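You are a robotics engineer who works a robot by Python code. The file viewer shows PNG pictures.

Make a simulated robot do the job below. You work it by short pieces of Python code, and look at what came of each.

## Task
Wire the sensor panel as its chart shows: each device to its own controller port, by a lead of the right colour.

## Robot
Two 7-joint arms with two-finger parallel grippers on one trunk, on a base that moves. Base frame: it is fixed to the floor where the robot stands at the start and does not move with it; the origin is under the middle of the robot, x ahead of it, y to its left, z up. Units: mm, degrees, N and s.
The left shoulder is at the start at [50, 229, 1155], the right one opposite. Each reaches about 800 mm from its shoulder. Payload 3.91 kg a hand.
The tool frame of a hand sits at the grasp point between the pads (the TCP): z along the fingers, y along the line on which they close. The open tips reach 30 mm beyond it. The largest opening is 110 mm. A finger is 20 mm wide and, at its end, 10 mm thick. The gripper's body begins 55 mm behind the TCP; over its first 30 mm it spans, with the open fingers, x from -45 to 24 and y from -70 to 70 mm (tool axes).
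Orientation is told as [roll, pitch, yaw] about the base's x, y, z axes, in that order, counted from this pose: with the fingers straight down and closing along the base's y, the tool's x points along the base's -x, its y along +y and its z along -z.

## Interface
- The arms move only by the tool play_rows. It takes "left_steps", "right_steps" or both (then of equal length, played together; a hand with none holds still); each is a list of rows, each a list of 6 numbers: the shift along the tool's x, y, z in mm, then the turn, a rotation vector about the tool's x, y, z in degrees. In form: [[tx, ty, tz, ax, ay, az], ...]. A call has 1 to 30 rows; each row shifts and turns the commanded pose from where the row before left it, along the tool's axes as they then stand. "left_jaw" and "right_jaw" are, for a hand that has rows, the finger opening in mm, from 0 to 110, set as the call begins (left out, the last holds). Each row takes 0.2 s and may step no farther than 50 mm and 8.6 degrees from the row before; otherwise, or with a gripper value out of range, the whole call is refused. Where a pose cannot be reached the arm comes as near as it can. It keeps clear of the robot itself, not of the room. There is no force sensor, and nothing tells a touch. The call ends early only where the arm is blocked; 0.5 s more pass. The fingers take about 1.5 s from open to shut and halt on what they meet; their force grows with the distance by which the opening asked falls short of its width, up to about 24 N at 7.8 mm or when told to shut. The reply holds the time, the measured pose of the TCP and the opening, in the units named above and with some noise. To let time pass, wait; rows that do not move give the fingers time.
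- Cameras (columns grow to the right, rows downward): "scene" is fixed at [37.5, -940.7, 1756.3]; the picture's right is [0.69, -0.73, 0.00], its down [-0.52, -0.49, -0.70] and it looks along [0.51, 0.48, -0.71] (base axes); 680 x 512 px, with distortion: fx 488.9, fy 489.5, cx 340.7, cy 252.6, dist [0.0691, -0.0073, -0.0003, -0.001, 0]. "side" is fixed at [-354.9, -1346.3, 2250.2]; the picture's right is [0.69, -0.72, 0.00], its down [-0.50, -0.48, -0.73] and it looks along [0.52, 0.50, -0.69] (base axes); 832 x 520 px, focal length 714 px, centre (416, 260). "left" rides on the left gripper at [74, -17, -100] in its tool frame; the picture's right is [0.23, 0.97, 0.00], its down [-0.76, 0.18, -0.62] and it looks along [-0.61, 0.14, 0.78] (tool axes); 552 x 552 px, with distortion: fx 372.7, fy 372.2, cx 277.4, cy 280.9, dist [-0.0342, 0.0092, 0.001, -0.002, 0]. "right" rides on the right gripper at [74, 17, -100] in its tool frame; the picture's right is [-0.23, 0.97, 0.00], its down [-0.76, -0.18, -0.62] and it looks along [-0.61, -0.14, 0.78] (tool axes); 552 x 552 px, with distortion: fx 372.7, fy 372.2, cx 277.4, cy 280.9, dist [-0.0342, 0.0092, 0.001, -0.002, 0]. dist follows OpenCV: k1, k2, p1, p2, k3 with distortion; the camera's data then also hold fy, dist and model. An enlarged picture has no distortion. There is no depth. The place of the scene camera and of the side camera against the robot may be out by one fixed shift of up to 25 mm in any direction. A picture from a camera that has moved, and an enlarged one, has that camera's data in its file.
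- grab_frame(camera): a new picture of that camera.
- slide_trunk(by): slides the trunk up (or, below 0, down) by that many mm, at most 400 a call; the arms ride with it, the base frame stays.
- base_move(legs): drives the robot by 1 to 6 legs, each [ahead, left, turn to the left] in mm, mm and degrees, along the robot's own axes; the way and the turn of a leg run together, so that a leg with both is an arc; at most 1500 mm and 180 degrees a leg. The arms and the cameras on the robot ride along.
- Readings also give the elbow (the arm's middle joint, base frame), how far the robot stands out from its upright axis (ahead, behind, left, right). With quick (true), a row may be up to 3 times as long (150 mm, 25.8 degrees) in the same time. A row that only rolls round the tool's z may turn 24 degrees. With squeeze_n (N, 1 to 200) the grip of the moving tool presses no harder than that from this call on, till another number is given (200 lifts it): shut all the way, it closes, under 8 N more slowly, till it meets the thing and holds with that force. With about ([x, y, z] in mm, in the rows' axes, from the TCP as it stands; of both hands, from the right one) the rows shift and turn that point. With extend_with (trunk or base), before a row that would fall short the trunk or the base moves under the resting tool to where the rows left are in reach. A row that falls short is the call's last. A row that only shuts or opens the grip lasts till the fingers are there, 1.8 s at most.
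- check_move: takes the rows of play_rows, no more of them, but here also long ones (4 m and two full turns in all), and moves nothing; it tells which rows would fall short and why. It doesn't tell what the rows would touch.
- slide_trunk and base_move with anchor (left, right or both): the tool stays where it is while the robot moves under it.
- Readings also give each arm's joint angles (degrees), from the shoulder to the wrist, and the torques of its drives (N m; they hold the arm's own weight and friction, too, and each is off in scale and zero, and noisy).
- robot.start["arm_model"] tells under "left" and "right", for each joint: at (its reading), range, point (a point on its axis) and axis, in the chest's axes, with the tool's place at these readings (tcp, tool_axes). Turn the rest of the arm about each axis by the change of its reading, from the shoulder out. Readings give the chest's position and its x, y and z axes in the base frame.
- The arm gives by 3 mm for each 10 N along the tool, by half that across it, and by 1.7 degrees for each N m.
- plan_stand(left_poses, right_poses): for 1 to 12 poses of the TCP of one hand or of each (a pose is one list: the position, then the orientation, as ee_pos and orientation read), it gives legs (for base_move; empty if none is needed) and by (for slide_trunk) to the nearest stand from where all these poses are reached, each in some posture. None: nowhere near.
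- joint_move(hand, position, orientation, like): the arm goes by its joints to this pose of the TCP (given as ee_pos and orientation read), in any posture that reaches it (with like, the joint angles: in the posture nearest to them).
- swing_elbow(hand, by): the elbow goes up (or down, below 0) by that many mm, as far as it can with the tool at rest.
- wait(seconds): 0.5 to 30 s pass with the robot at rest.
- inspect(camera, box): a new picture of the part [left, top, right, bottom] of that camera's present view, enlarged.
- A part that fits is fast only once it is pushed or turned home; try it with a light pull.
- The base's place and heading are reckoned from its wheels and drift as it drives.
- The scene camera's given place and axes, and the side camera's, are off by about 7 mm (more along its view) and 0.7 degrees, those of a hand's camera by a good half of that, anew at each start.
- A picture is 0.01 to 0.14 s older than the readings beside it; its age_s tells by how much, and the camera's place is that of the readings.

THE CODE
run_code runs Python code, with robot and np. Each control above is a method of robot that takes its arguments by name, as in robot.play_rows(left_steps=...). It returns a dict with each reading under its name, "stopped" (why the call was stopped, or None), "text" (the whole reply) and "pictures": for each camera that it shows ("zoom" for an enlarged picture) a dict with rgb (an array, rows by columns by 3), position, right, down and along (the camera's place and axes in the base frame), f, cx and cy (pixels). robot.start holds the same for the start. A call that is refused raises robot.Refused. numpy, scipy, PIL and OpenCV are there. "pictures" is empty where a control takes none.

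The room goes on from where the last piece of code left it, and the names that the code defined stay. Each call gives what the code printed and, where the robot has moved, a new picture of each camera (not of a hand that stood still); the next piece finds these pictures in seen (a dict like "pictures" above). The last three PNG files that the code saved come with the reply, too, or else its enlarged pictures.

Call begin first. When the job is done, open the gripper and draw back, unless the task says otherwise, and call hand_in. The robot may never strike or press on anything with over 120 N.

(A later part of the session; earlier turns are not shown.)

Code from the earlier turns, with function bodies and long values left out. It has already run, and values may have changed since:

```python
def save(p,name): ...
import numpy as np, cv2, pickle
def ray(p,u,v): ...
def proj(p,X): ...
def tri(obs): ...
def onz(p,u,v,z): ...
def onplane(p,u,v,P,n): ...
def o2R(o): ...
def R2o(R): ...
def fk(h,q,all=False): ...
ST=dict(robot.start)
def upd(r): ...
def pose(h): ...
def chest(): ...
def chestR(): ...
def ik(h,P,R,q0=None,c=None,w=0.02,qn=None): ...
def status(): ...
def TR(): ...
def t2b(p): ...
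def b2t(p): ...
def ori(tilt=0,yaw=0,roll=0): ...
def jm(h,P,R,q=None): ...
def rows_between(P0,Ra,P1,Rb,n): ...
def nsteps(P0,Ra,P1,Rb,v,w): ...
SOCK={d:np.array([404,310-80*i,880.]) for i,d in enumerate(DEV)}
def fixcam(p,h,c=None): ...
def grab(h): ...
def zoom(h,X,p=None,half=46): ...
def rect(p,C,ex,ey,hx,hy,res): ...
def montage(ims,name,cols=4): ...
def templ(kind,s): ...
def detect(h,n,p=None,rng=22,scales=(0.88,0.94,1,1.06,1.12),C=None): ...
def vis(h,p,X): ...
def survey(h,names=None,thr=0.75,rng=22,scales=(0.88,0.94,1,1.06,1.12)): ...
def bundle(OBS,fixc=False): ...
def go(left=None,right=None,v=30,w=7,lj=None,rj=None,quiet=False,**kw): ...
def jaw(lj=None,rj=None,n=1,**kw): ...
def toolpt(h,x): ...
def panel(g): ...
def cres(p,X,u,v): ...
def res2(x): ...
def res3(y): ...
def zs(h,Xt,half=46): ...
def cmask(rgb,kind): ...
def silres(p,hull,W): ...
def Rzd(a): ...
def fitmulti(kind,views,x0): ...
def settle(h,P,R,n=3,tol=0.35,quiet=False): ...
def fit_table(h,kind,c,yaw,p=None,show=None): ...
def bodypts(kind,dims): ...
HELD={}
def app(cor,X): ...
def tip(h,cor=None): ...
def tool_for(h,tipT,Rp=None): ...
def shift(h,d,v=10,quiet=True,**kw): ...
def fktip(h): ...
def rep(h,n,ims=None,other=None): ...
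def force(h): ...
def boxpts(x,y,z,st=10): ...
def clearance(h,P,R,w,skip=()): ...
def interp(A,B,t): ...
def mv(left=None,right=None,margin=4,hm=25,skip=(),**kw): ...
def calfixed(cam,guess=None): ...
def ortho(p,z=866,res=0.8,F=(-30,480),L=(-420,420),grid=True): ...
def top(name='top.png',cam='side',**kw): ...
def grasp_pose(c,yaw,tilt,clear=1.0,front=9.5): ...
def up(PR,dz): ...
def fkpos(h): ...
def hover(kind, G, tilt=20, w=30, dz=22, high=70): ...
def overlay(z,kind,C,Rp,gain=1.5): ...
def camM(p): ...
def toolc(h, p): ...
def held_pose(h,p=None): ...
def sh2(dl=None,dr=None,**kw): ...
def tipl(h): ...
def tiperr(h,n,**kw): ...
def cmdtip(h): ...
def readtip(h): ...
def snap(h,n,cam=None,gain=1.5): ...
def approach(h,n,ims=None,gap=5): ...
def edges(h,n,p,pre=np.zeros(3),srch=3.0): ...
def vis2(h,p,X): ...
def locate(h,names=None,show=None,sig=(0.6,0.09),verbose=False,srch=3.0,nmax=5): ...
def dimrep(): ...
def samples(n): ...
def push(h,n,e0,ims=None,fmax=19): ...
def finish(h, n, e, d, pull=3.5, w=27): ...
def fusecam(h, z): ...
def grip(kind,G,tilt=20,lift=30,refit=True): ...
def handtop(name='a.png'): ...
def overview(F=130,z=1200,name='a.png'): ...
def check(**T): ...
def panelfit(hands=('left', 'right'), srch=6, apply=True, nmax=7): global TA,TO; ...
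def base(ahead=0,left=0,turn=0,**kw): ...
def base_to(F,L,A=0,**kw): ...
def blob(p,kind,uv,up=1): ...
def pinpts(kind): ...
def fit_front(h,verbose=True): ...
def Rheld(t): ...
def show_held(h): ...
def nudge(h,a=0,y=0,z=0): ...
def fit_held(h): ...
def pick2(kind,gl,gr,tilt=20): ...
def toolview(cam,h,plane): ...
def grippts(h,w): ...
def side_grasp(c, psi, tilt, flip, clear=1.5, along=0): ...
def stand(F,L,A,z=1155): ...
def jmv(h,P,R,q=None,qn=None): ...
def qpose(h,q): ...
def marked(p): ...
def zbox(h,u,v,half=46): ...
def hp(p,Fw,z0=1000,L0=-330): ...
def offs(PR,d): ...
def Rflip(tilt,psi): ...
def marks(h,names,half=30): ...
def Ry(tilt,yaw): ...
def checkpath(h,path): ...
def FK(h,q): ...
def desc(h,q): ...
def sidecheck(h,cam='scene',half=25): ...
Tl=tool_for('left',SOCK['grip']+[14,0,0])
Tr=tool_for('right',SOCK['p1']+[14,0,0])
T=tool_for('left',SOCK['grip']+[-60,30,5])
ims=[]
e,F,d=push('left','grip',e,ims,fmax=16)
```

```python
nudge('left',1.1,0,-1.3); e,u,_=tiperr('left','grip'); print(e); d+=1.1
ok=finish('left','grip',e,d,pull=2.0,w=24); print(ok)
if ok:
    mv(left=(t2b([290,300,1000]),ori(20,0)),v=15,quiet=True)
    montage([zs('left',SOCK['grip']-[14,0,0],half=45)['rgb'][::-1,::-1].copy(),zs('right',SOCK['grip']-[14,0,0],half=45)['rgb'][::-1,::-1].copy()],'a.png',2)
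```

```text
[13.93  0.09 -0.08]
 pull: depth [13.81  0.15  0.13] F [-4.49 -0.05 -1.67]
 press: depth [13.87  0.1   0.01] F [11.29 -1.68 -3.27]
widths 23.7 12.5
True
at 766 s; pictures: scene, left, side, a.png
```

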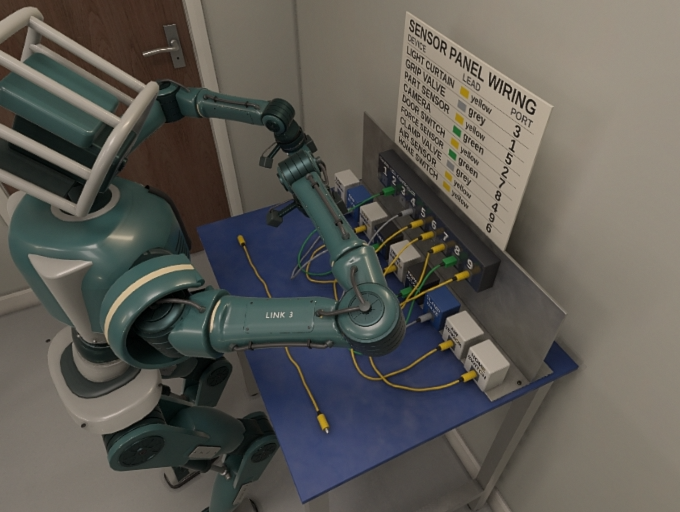

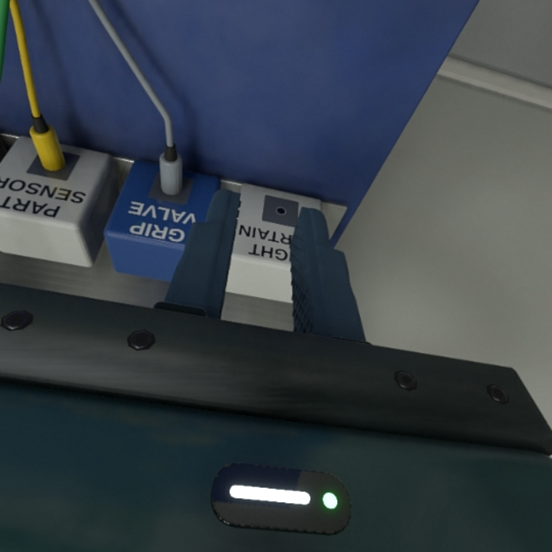

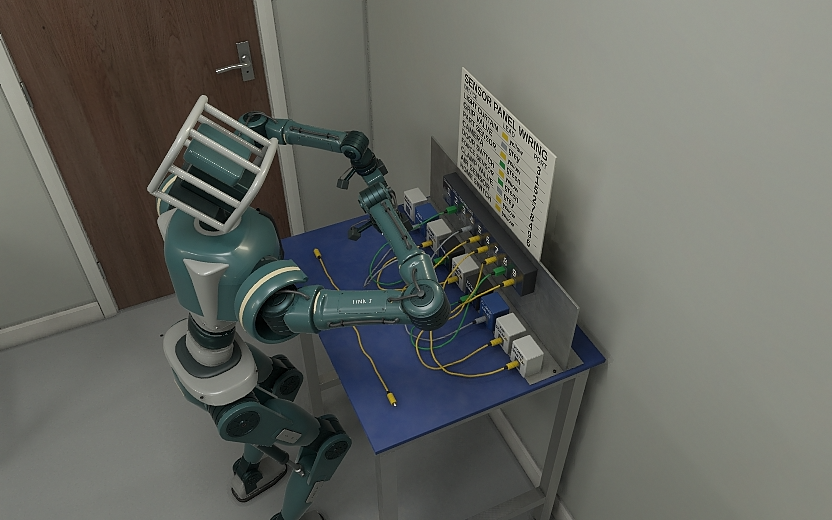

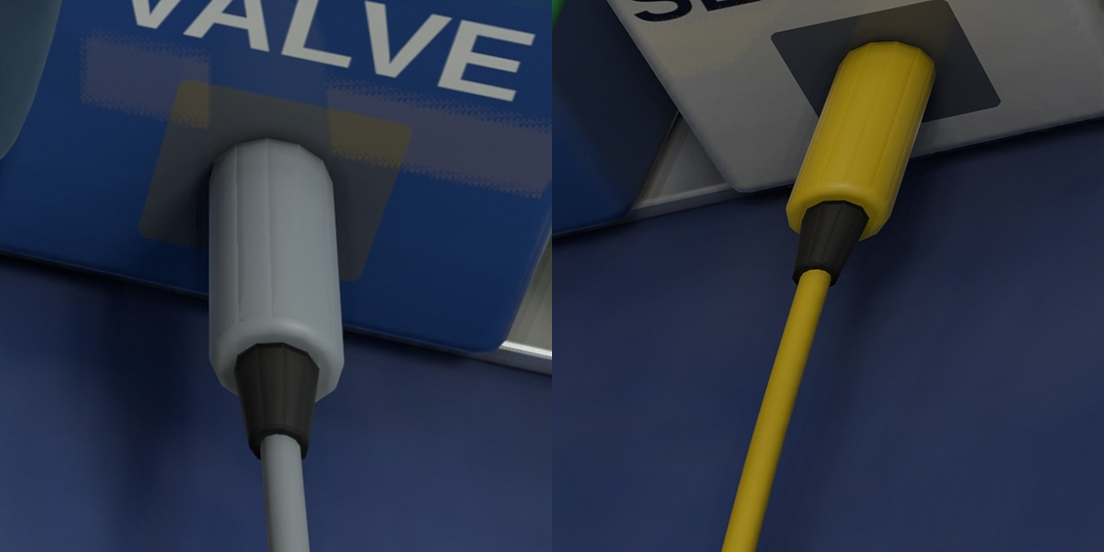

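```python
mv(left=(t2b([200,470,1090]),ori(20,20)),v=25,quiet=True)
mv(right=(t2b([280,185,1110]),ori(20,0)),v=15,quiet=True)
mv(right=tool_for('right',SOCK['p1']+[-50,8,12]),v=12,quiet=True)
ims=[]; e=approach('right','p1',ims); ims.append(show_held('right')); montage(ims,'a.png',2); status()
```

```text
right locate {'p1': 7, 'p2': 3, 'p3': 21, 'p4': 11, 'part': 16} [-0.23 -0.41  0.12] [0.1  0.   0.01] rms 0.11 of 86
 far [-21.65  -1.88   0.16] ang [-0.33 -0.21  0.33]
 near [-4.8  -0.07 -0.32] {'p1': 9, 'p2': 3, 'p3': 18, 'p4': 10, 'part': 16} cmd [-5.35  1.32 -0.11]
left [ 695.    41.2 1089.7] [  0.3 -19.9  -1.2] w 23.7 q [ 99.7  62.6 -80.9 105.8  83.4 -93.4  50.1] elb [ 445.3  261.8 1184.3]
right [ 776.9 -304.8 1038.4] [ -0.3 -20.4 -20.6] w 12.5 q [ 97.2   2.1 -90.4  53.4  77.4 -85.2  63.3] elb [ 481.6 -468.8 1191.3]
t 776.2 base [164.9, -196.7, -9.1] chest [162.9, -195.3, 1152.8] [649.0, 295.0, 560.0, 295.0] [-373.0, 130.0]
at 776 s; pictures: scene, right, left, side, a.png
```

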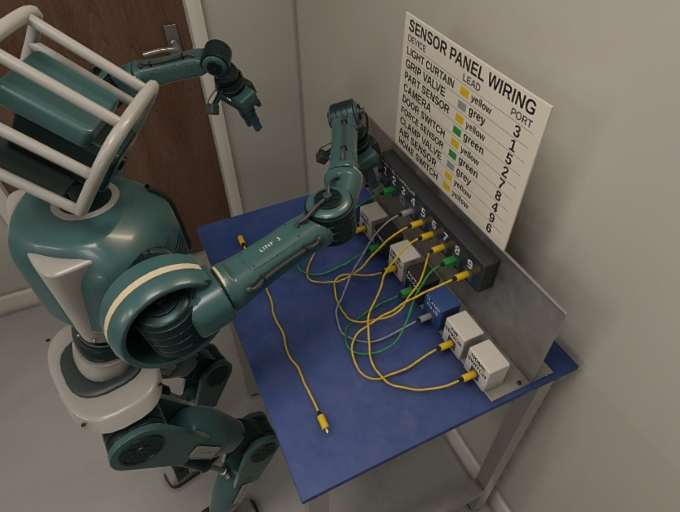

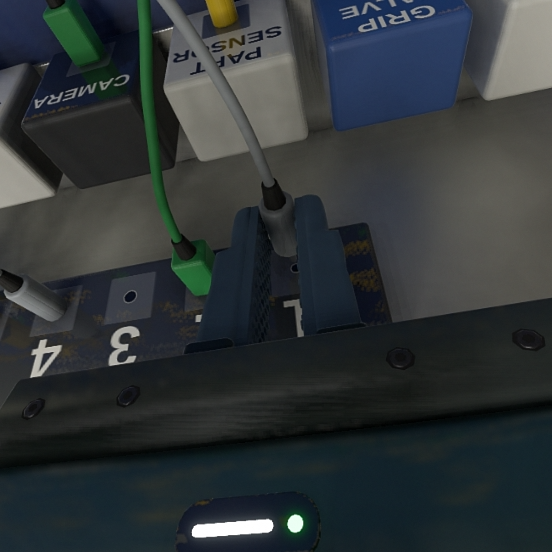

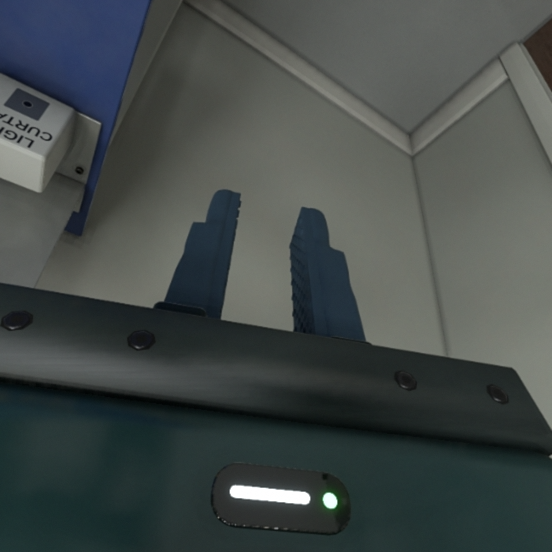

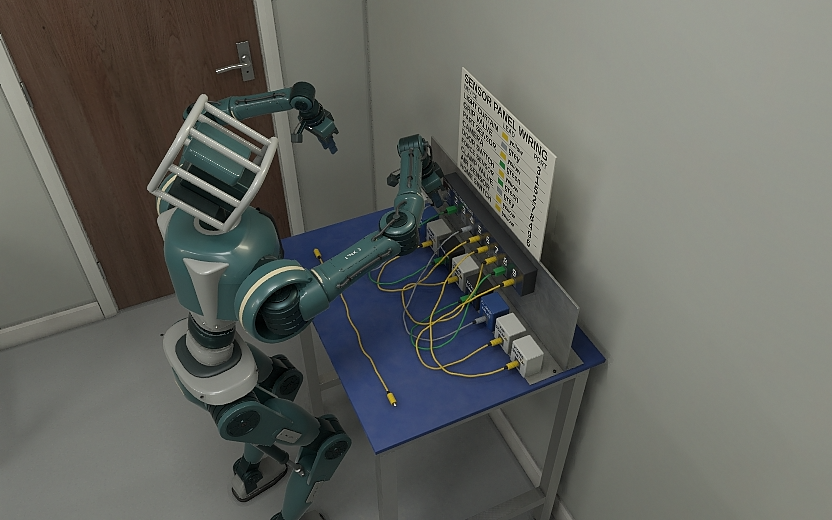

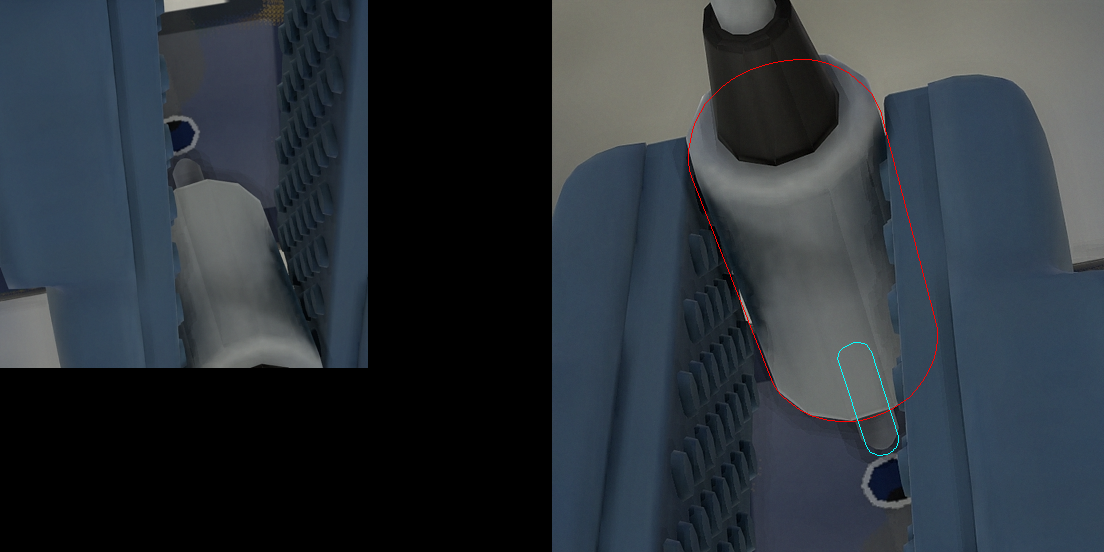

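```python
ims=[]; e,F,d=push('right','p1',e,ims,fmax=16); ims.append(show_held('right')); montage(ims,'a.png',2)
```

```text
push -1.8 vis [-2.47  0.04 -0.32] 52 read [-3.32  0.53 -1.98] F [ 0.67  0.21 -0.92]
 push 1.2 vis [ 0.83  0.07 -0.34] 50 read [ 0.92  0.66 -1.48] F [ 0.14  0.52 -0.76]
 push 4.2 vis [3.39 0.12 0.59] 57 read [ 2.85  0.64 -0.78] F [ 2.31  0.71 -2.54]
 push 7.2 vis [6.05 0.19 0.57] 56 read [ 6.16  0.09 -0.68] F [ 3.32  0.16 -2.9 ]
 push 10.2 vis [7.66 0.32 0.76] 52 read [6.59 0.36 1.12] F [ 4.38 -0.06 -2.87]
 push 13.2 vis [9.11 0.36 0.71] 53 read [ 8.55  0.07 -0.69] F [ 7.54  0.99 -2.78]
 push 16.2 vis [13.03 -0.33 -1.05] 50 read [13.19  0.24 -0.29] F [ 8.41  1.42 -3.01]
 push 18.2 vis [14.62 -0.31 -1.06] 56 read [12.73  0.06  0.61] F [ 8.35  1.   -3.2 ]
 push 20.2 vis [14.34  0.21  0.58] 54 read [12.91  0.23  0.58] F [11.17  0.69 -3.14]
 push 22.2 vis [14.78 -0.28 -1.06] 49 read [12.86  0.13  0.57] F [13.24  1.52 -1.39]
 push 24.2 vis [14.85 -0.2  -1.2 ] 48 read [15.    0.45  0.74] F [16.41  2.5  -0.66]
at 785 s; pictures: scene, right, side, a.png
```

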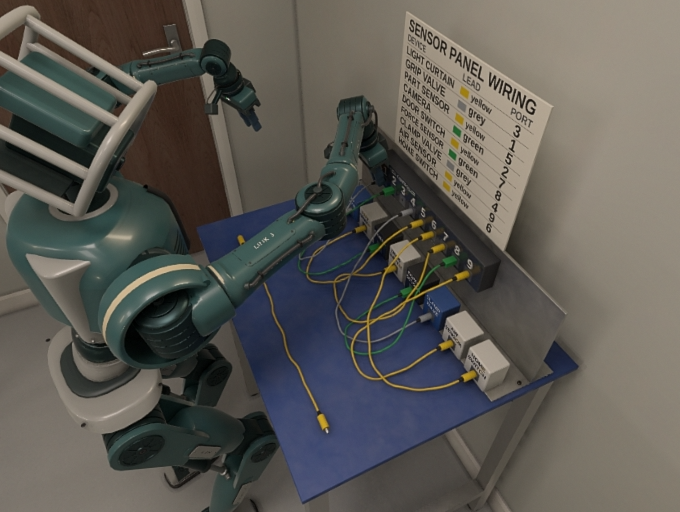

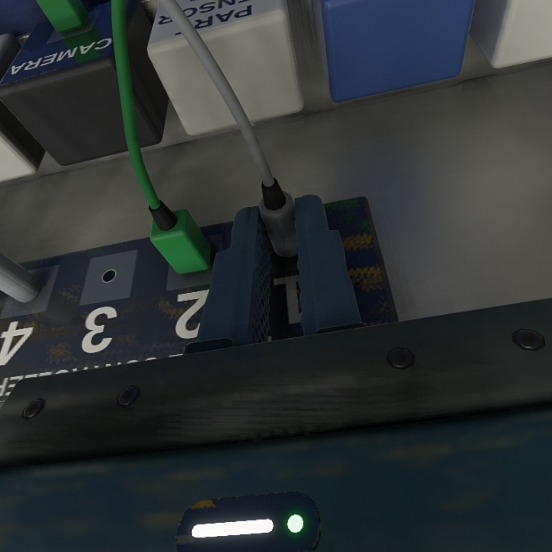

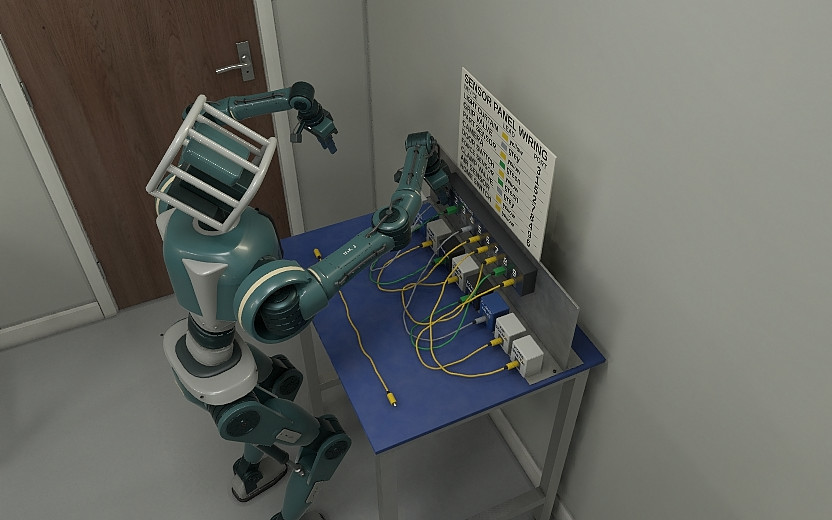

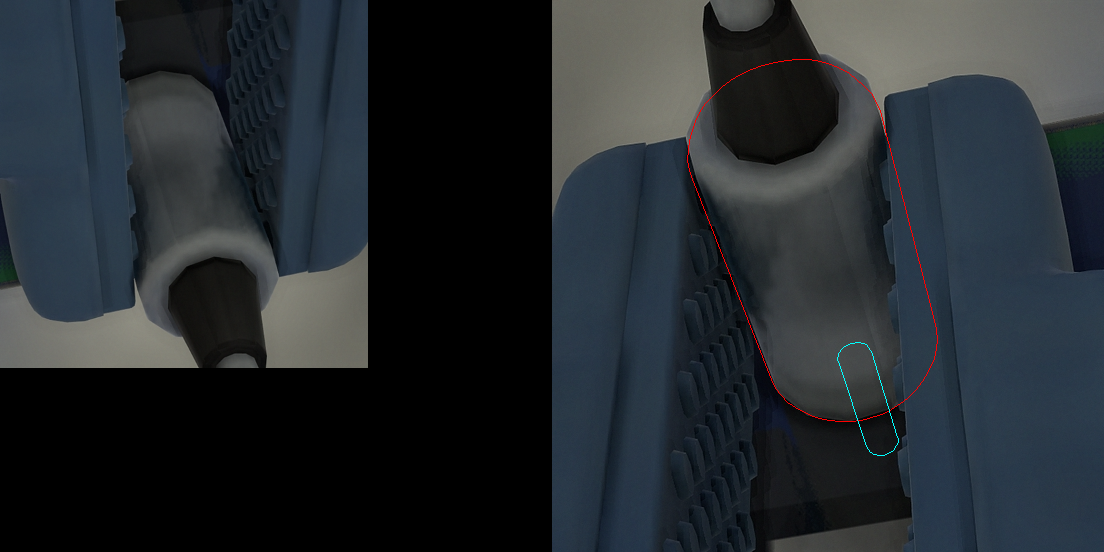

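```python
e[0]=14.3
ok=finish('right','p1',e,d,pull=2.0,w=24); print(ok)
if ok:
    mv(right=(t2b([330,150,1120]),ori(20,0)),v=15,quiet=True)
    montage([zs('right',SOCK['p1']-[14,0,0],half=45)['rgb'][::-1,::-1].copy(),zs('scene',SOCK['p1']-[14,0,0],half=20)['rgb']],'a.png',2)
```

```text
pull: depth [13.98  0.31  0.73] F [-3.14 -0.89 -1.32]
 press: depth [14.95 -0.3  -1.21] F [ 7.68  0.83 -1.2 ]
widths 23.7 23.5
True
at 792 s; pictures: scene, right, side, a.png
```

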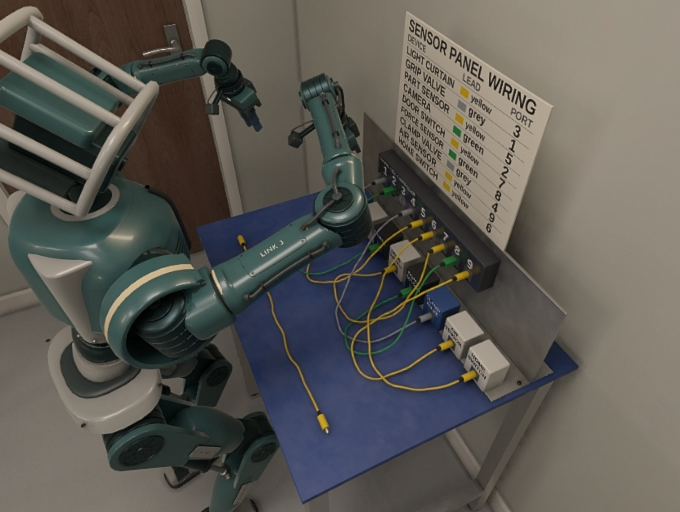

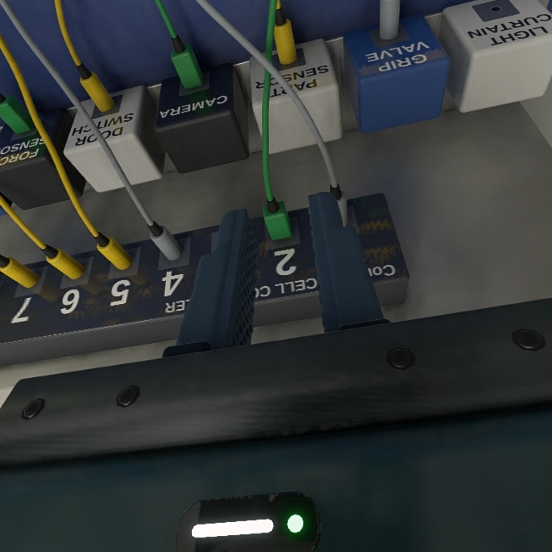

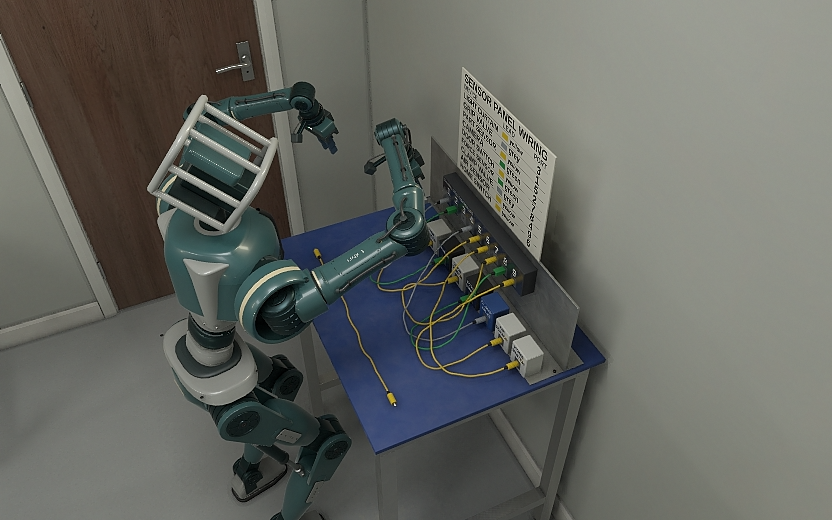

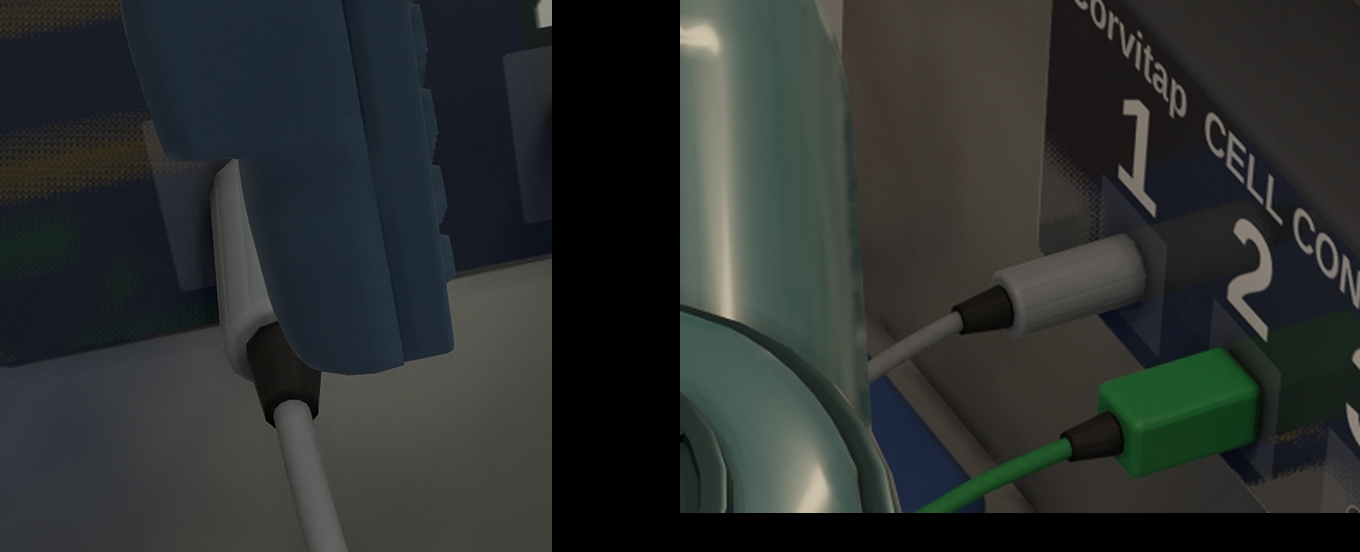

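```python
mv(left=(t2b([190,300,1130]),ori(20,15)),right=(t2b([250,-100,1130]),ori(20,5)),v=25,quiet=True)
base_to(-330,0,0); status()
mv(left=(t2b([190,190,1110]),ori(22,5)),right=(t2b([190,-190,1110]),ori(22,-5)),v=25,quiet=True); upd(robot.wait(seconds=0.5))
panelfit(); panelfit(srch=2); top('b.png')
```

```text
base in table frame [-339.63   11.65] 0.03
left [ 499.9 -210.8 1130. ] [ -0.1 -20.1 -18.2] w 23.7 q [105.6  41.8 -78.6 112.3  89.9 -99.9  72.7] elb [ 447.    96.4 1223.6]
right [ 330.4 -578.3 1128.2] [ -0.2 -20.  -28. ] w 23.5 q [ 107.4   60.5  -79.1  119.7   92.  -100.4   65.7] elb [  52.7 -727.9 1209.7]
t 797.0 base [27.2, -193.9, -20.9] chest [30.9, -193.7, 1154.5] [468.0, 295.0, 485.0, 553.0] [-374.0, 129.0]
panelfit [-0.7   3.17  0.44] inliers 149 of 231 per-cam [ 0.26  0.09  0.08 -0.02 -0.01 -0.01 -0.26 -0.08  0.12 -0.03  0.05  0.04]
panelfit [-0.83 -0.02 -0.12] inliers 173 of 229 per-cam [ 0.31  0.01  0.04 -0.08 -0.03  0.05 -0.31 -0.01  0.65  0.01 -0.08 -0.02]
at 800 s; pictures: scene, right, left, side, b.png
```

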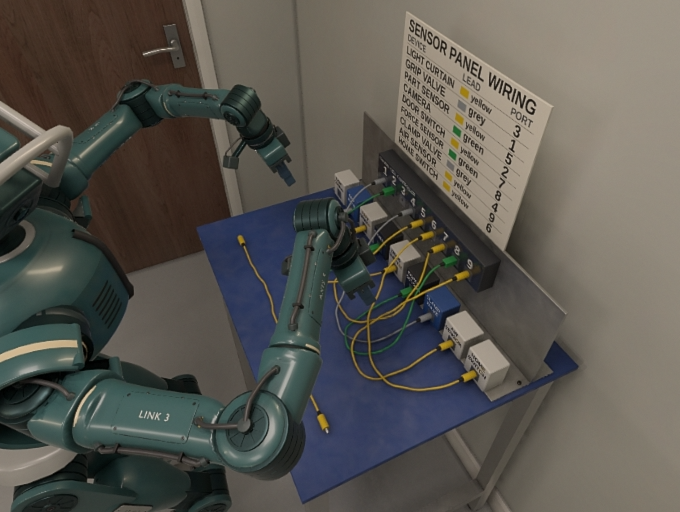

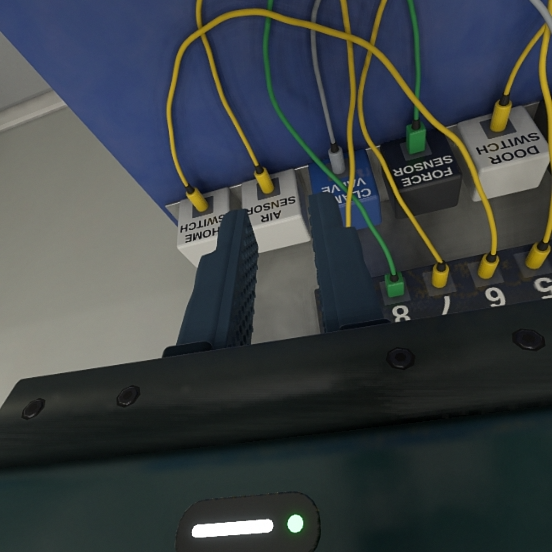

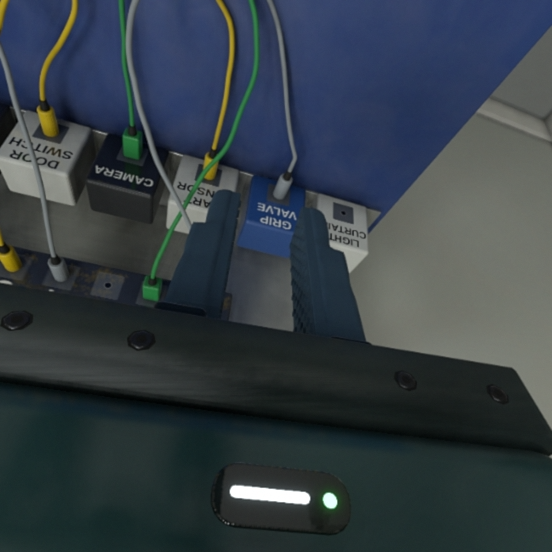

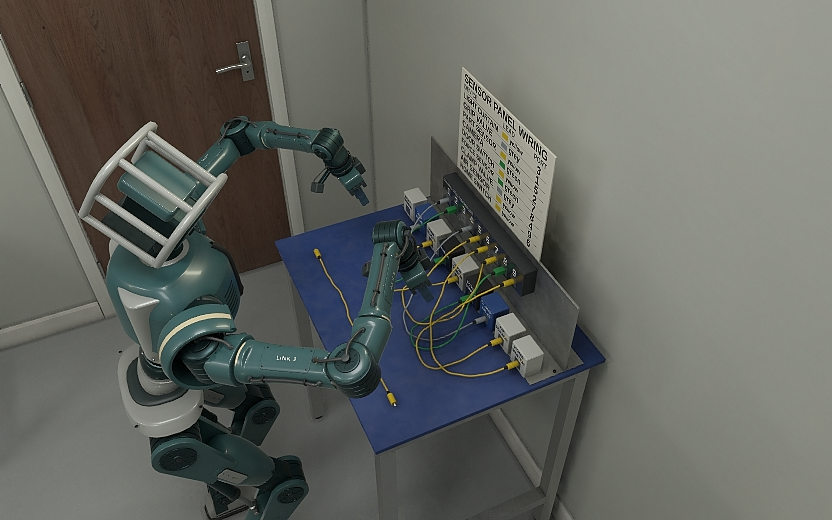

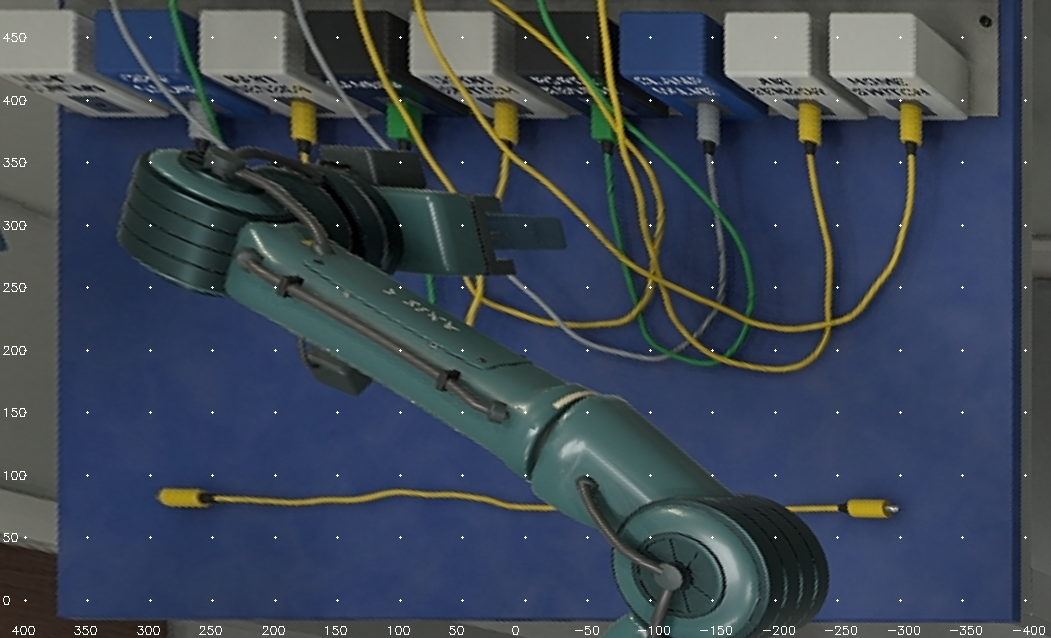

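```python
gl=(80,276,90); gr=(73,-276,-90)
mv(left=(t2b([gl[0]+15,gl[1]-15,1040]),ori(20,65)),right=(t2b([gr[0]+15,gr[1]+5,1040]),ori(20,-65)),lj=30,rj=30,v=25,quiet=True)
check(left=grasp_pose(gl[:2],gl[2],20),right=grasp_pose(gr[:2],gr[2],20))
G=hover('y',{'left':gl,'right':gr}); status()
```

```text
every row is in reach
left at [ 80.36 266.76 915.7 ] err [0.36 0.91 0.59] [ 0.    0.19 -0.29] w 29.6
right at [  74.6 -265.4  915.6] err [1.6  0.45 0.49] [-0.2  -0.09  0.08] w 29.7
left plug [ 79.52 273.52  89.16] rms 0.21
right plug [  72.64 -278.17  -90.8 ] rms 0.25
left [ 512.9 -108.   915.7] [  0.2 -20.   68.4] w 29.6 q [  89.    47.5 -101.1  111.1   76.4  -97.3  154. ] elb [ 445.5  122.8 1153.3]
right [ 314.7 -601.9  915.6] [   0.1  -20.2 -111.2] w 29.7 q [  83.3   53.2  -94.4  113.6   72.5 -100.3  151. ] elb [  97.  -719.4 1134.2]
t 804.8 base [27.2, -193.9, -20.9] chest [30.0, -193.5, 1160.5] [476.0, 295.0, 508.0, 527.0] [-380.0, 123.0]
at 805 s; pictures: scene, right, left, side, a.png
```

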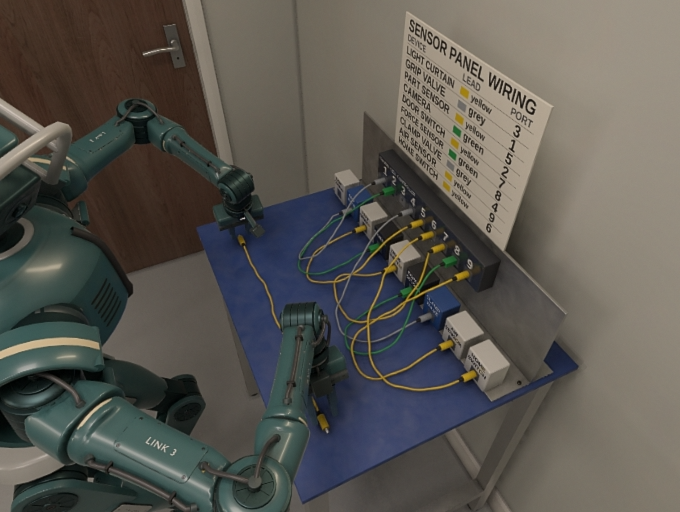

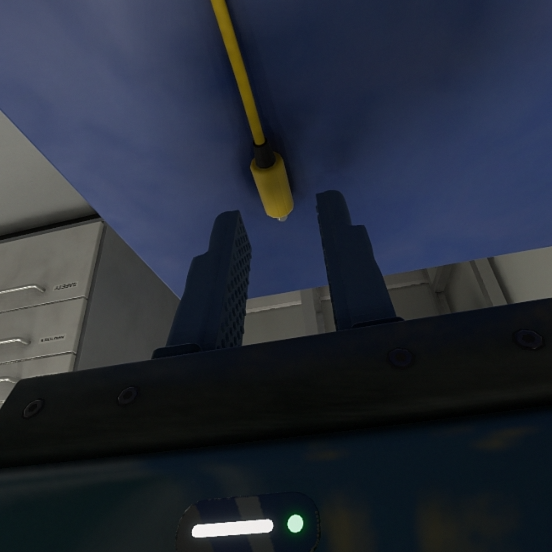

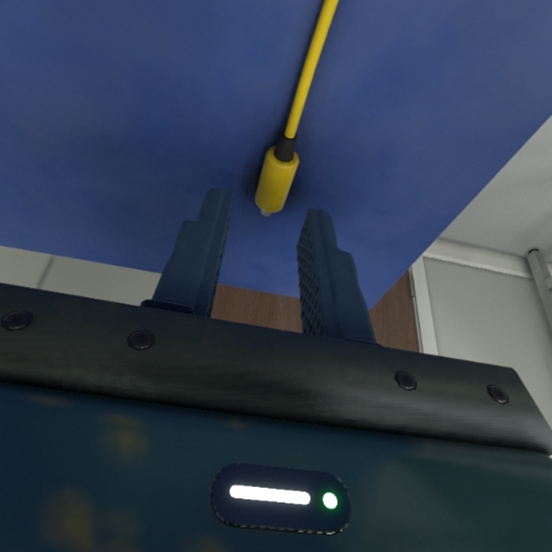

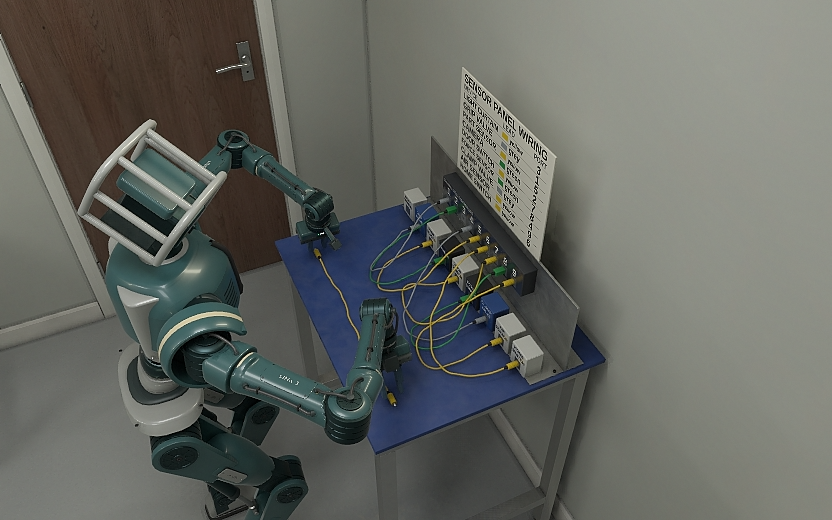

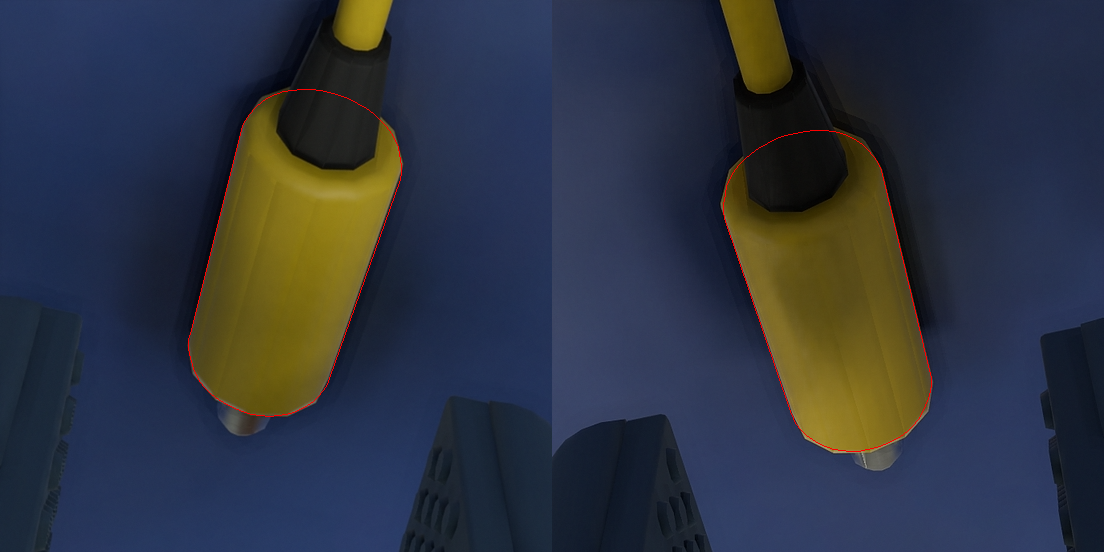

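```python
grip('y',G); print({h:HELD[h]['c'] for h in HELD})
mv(left=(t2b([90,220,1020]),ori(20,65)),right=(t2b([85,-280,1020]),ori(20,-65)),v=15,quiet=True)
mv(left=(t2b([110,120,1140]),ori(20,0)),right=(t2b([90,-240,1140]),ori(20,-15)),v=15,quiet=True); status()
```

```text
left at [ 78.19 262.69 894.  ] err [-0.26  1.23  1.12] [0.1  0.28 0.29] w 29.6
right at [  72.85 -266.4   894.1 ] err [ 1.83 -0.59  1.47] [-0.1  -0.19  0.42] w 29.7
left plug [ 78.93 274.51  89.15] rms 0.25
left plug in tool [-1.61 -0.03 28.74] dz 0.018781459742876906
right plug [  73.39 -276.22  -90.64] rms 0.23
right plug in tool [ 0.5   0.34 28.27] dz -0.0654548599775353
widths 12.2 12.4
left held [-1.25  0.   28.61] along [-0.39] rms 0.08
right held [ 0.27  0.   28.35] along [0.25] rms 0.09
{'left': array([-1.25,  0.  , 28.61]), 'right': array([ 0.27,  0.  , 28.35])}
left [ 489.1 -254.4 1140.9] [ -0.1 -19.9 -21.4] w 12.2 q [110.3  34.3 -83.3 107.8  92.5 -96.3  73.2] elb [ 451.3   62.9 1253.8]
right [ 340.9 -584.4 1140.6] [  0.1 -19.9 -36.4] w 12.4 q [ 104.1   57.1  -74.3  116.3   89.8 -105.7   72.9] elb [  71.  -723.2 1207.9]
t 813.7 base [27.2, -193.9, -20.9] chest [31.4, -193.2, 1156.7] [472.0, 295.0, 447.0, 545.0] [-375.0, 128.0]
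at 814 s; pictures: scene, right, left, side, b.png
```

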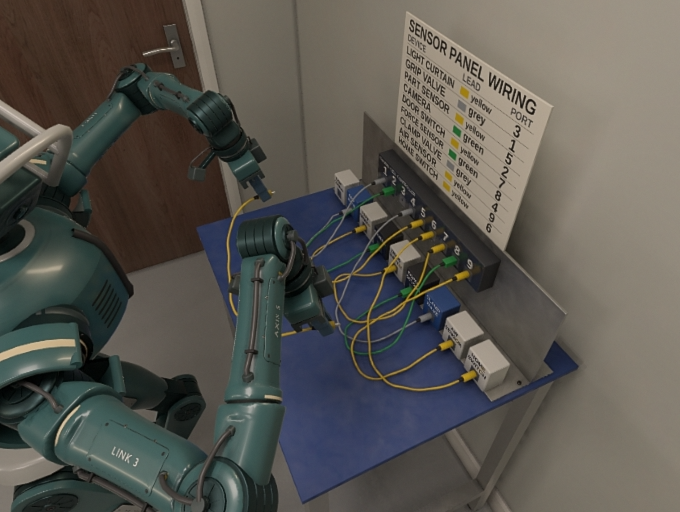

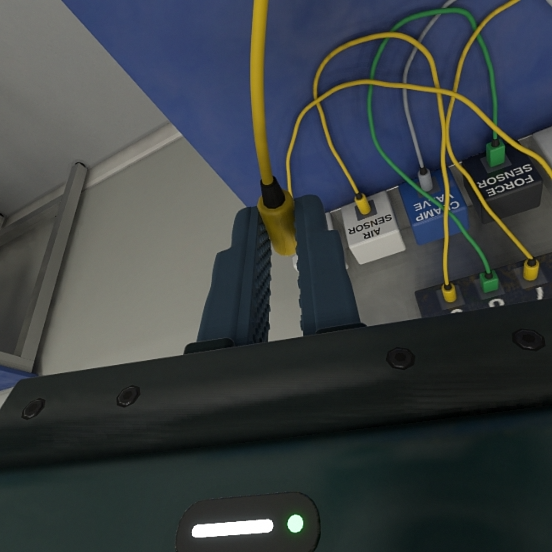

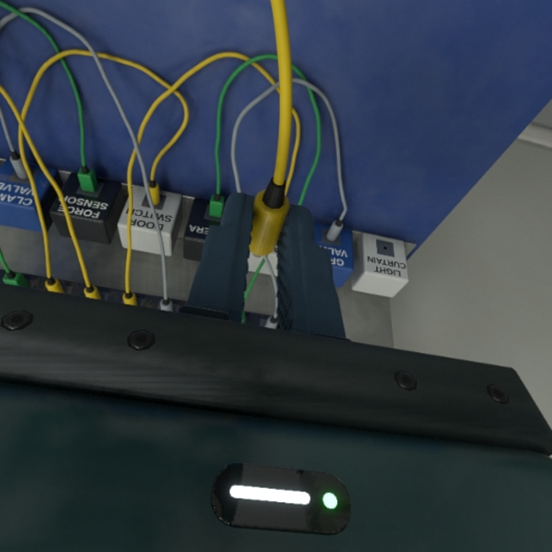

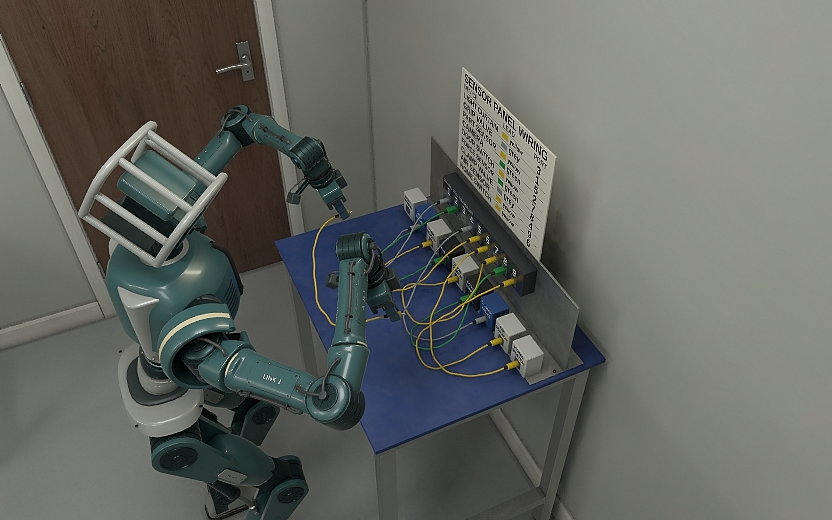

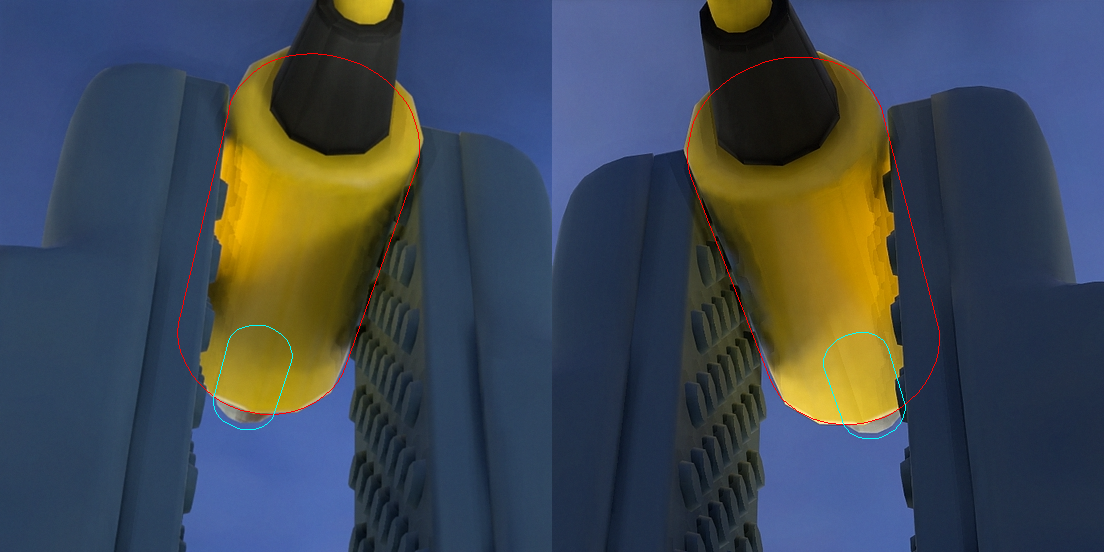

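```python
base_to(-207,40,12); status()
panelfit(); panelfit(srch=2)
T=tool_for('left',SOCK['light']+[-55,5,5])
mv(left=up(T,110),right=(t2b([215,10,1120]),ori(20,0)),v=18,quiet=True)
mv(left=T,right=(t2b([215,30,1085]),ori(20,0)),v=15)
ims=[]; e=approach('left','light',ims); ims.append(show_held('left')); montage(ims,'a.png',2)
```

```text
base in table frame [-209.22   57.29] 12.24
left [ 628.2 -164.8 1139.7] [  0.  -19.9  -9.2] w 12.2 q [110.3  34.3 -83.4 107.8  92.4 -96.3  73.4] elb [ 525.   135.9 1253.1]
right [ 550.7 -518.7 1140.6] [  0.1 -19.9 -24.4] w 12.4 q [ 104.1   57.1  -74.3  116.3   89.8 -105.8   73. ] elb [ 317.8 -710.4 1204.6]
t 817.0 base [167.1, -198.3, -9.0] chest [167.1, -199.5, 1156.2] [472.0, 295.0, 447.0, 545.0] [-376.0, 127.0]
panelfit [ 1.26 -2.67 -0.34] inliers 136 of 216 per-cam [ 0.19  0.1   0.24 -0.08  0.   -0.   -0.19 -0.11  0.02 -0.04 -0.05  0.02]
panelfit [0.73 0.21 0.06] inliers 169 of 221 per-cam [-0.14  0.3   0.41 -0.07  0.03 -0.06  0.14 -0.3  -0.69 -0.07 -0.04  0.03]
left at [296.1 323.7 919.9] err [-0.48 -1.3   1.49] [-0.09  0.02  0.04] w 12.2
right at [ 213.96   30.58 1084.1 ] err [-1.04  0.58 -0.9 ] [ 0.09 -0.2  -0.2 ] w 12.4
left locate {'light': 15, 'grip': 17} [ 0.09 -0.61  0.29] [-0.02  0.01 -0.04] rms 0.07 of 43
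 far [-21.79  -2.78   0.87] ang [-0.07  0.06  0.04]
 near [-5.2  -0.43  0.92] {'light': 12, 'grip': 18} cmd [-5.21  1.95 -0.61]
 near [-5.65  0.2  -0.15] {'light': 12, 'grip': 16} cmd [-5.07  2.25 -1.25]
at 826 s; pictures: scene, right, left, side, a.png
```

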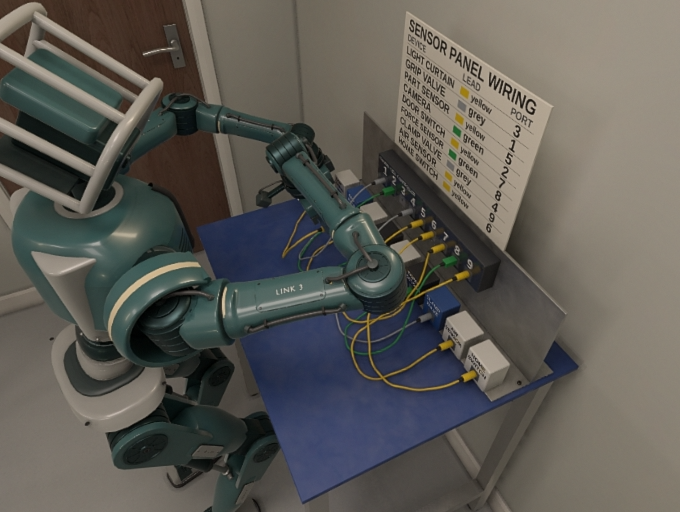

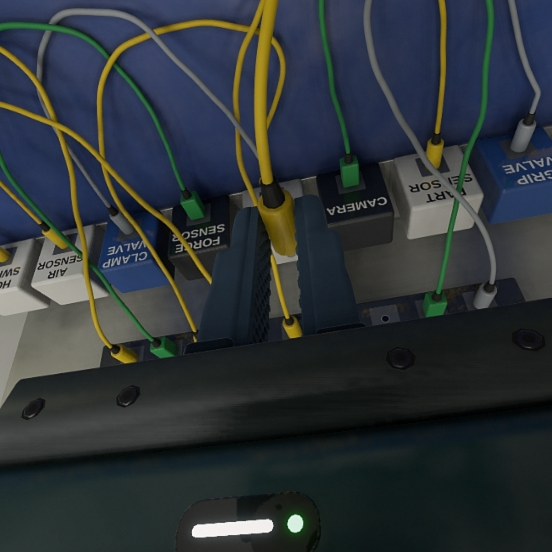

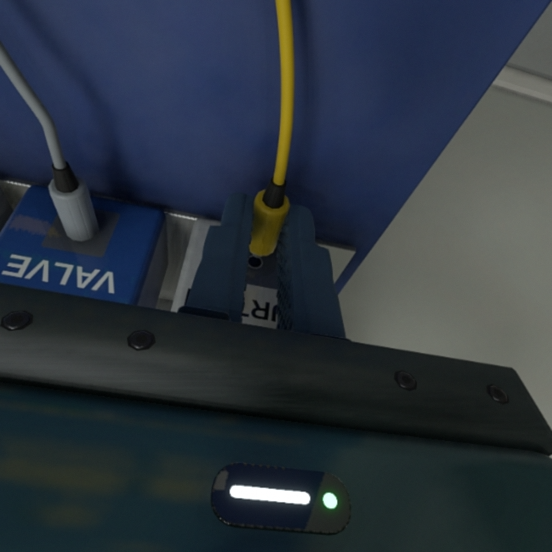

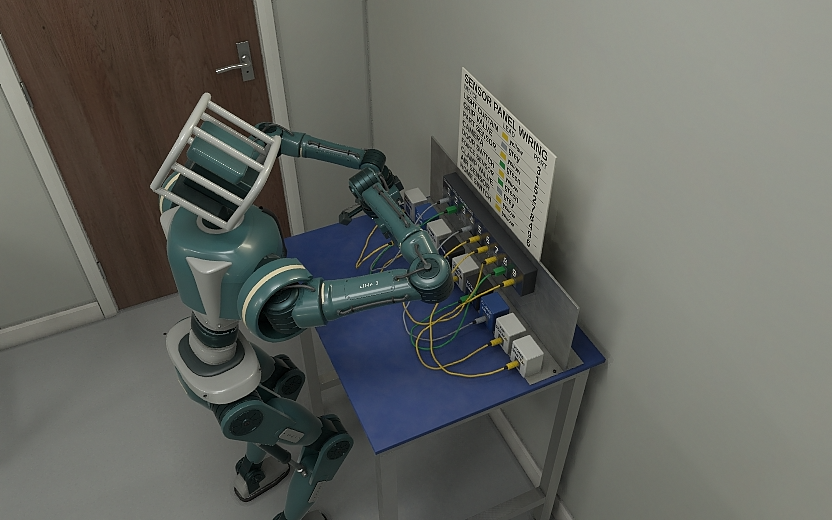

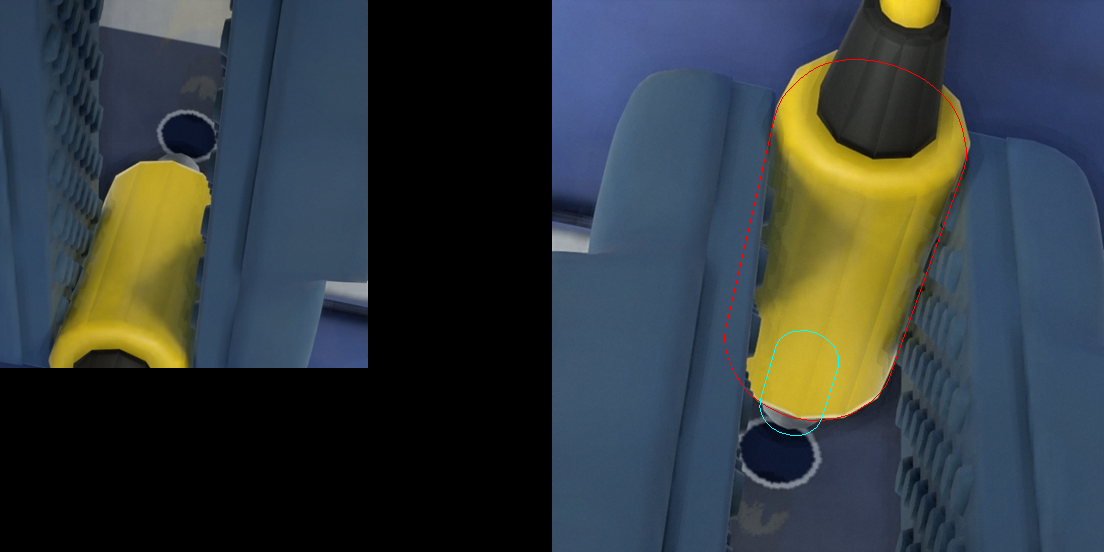

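```python
ims=[]; e,F,d=push('left','light',e,ims,fmax=16); ims.append(show_held('left')); montage(ims,'a.png',2)
```

```text
push -2.7 vis [-2.5   0.5  -0.22] 24 read [-2.85 -0.17 -0.98] F [ 0.24 -0.21 -0.11]
 push 0.3 vis [ 0.19 -0.17 -0.37] 24 read [-0.98  1.08 -0.08] F [ 0.35  0.04 -0.78]
 push 3.3 vis [ 1.98  0.06 -0.14] 22 read [ 2.37  0.88 -1.54] F [ 2.61  0.26 -0.29]
 push 6.3 vis [ 4.52 -0.22 -0.6 ] 22 read [ 4.74  0.72 -1.31] F [ 6.3   0.34 -0.74]
 push 9.3 vis [ 4.88  0.16 -0.18] 20 read [ 5.67  1.58 -0.37] F [ 9.35  0.45 -1.28]
 push 11.3 vis [ 7.7  -0.   -0.29] 18 read [ 7.85 -0.54 -1.67] F [ 9.89  0.37 -1.4 ]
 push 13.3 vis [ 9.21  0.1  -0.23] 18 read [10.27  1.31 -0.37] F [ 9.42 -0.28 -1.  ]
 push 15.3 vis [ 9.67  0.13 -0.16] 18 read [ 9.48  0.26 -1.15] F [13.64 -1.02 -1.35]
 push 17.3 vis [ 9.96  0.02 -0.49] 18 read [ 9.66  0.12 -1.2 ] F [16.98 -0.62 -1.91]
at 832 s; pictures: scene, left, side, a.png
```

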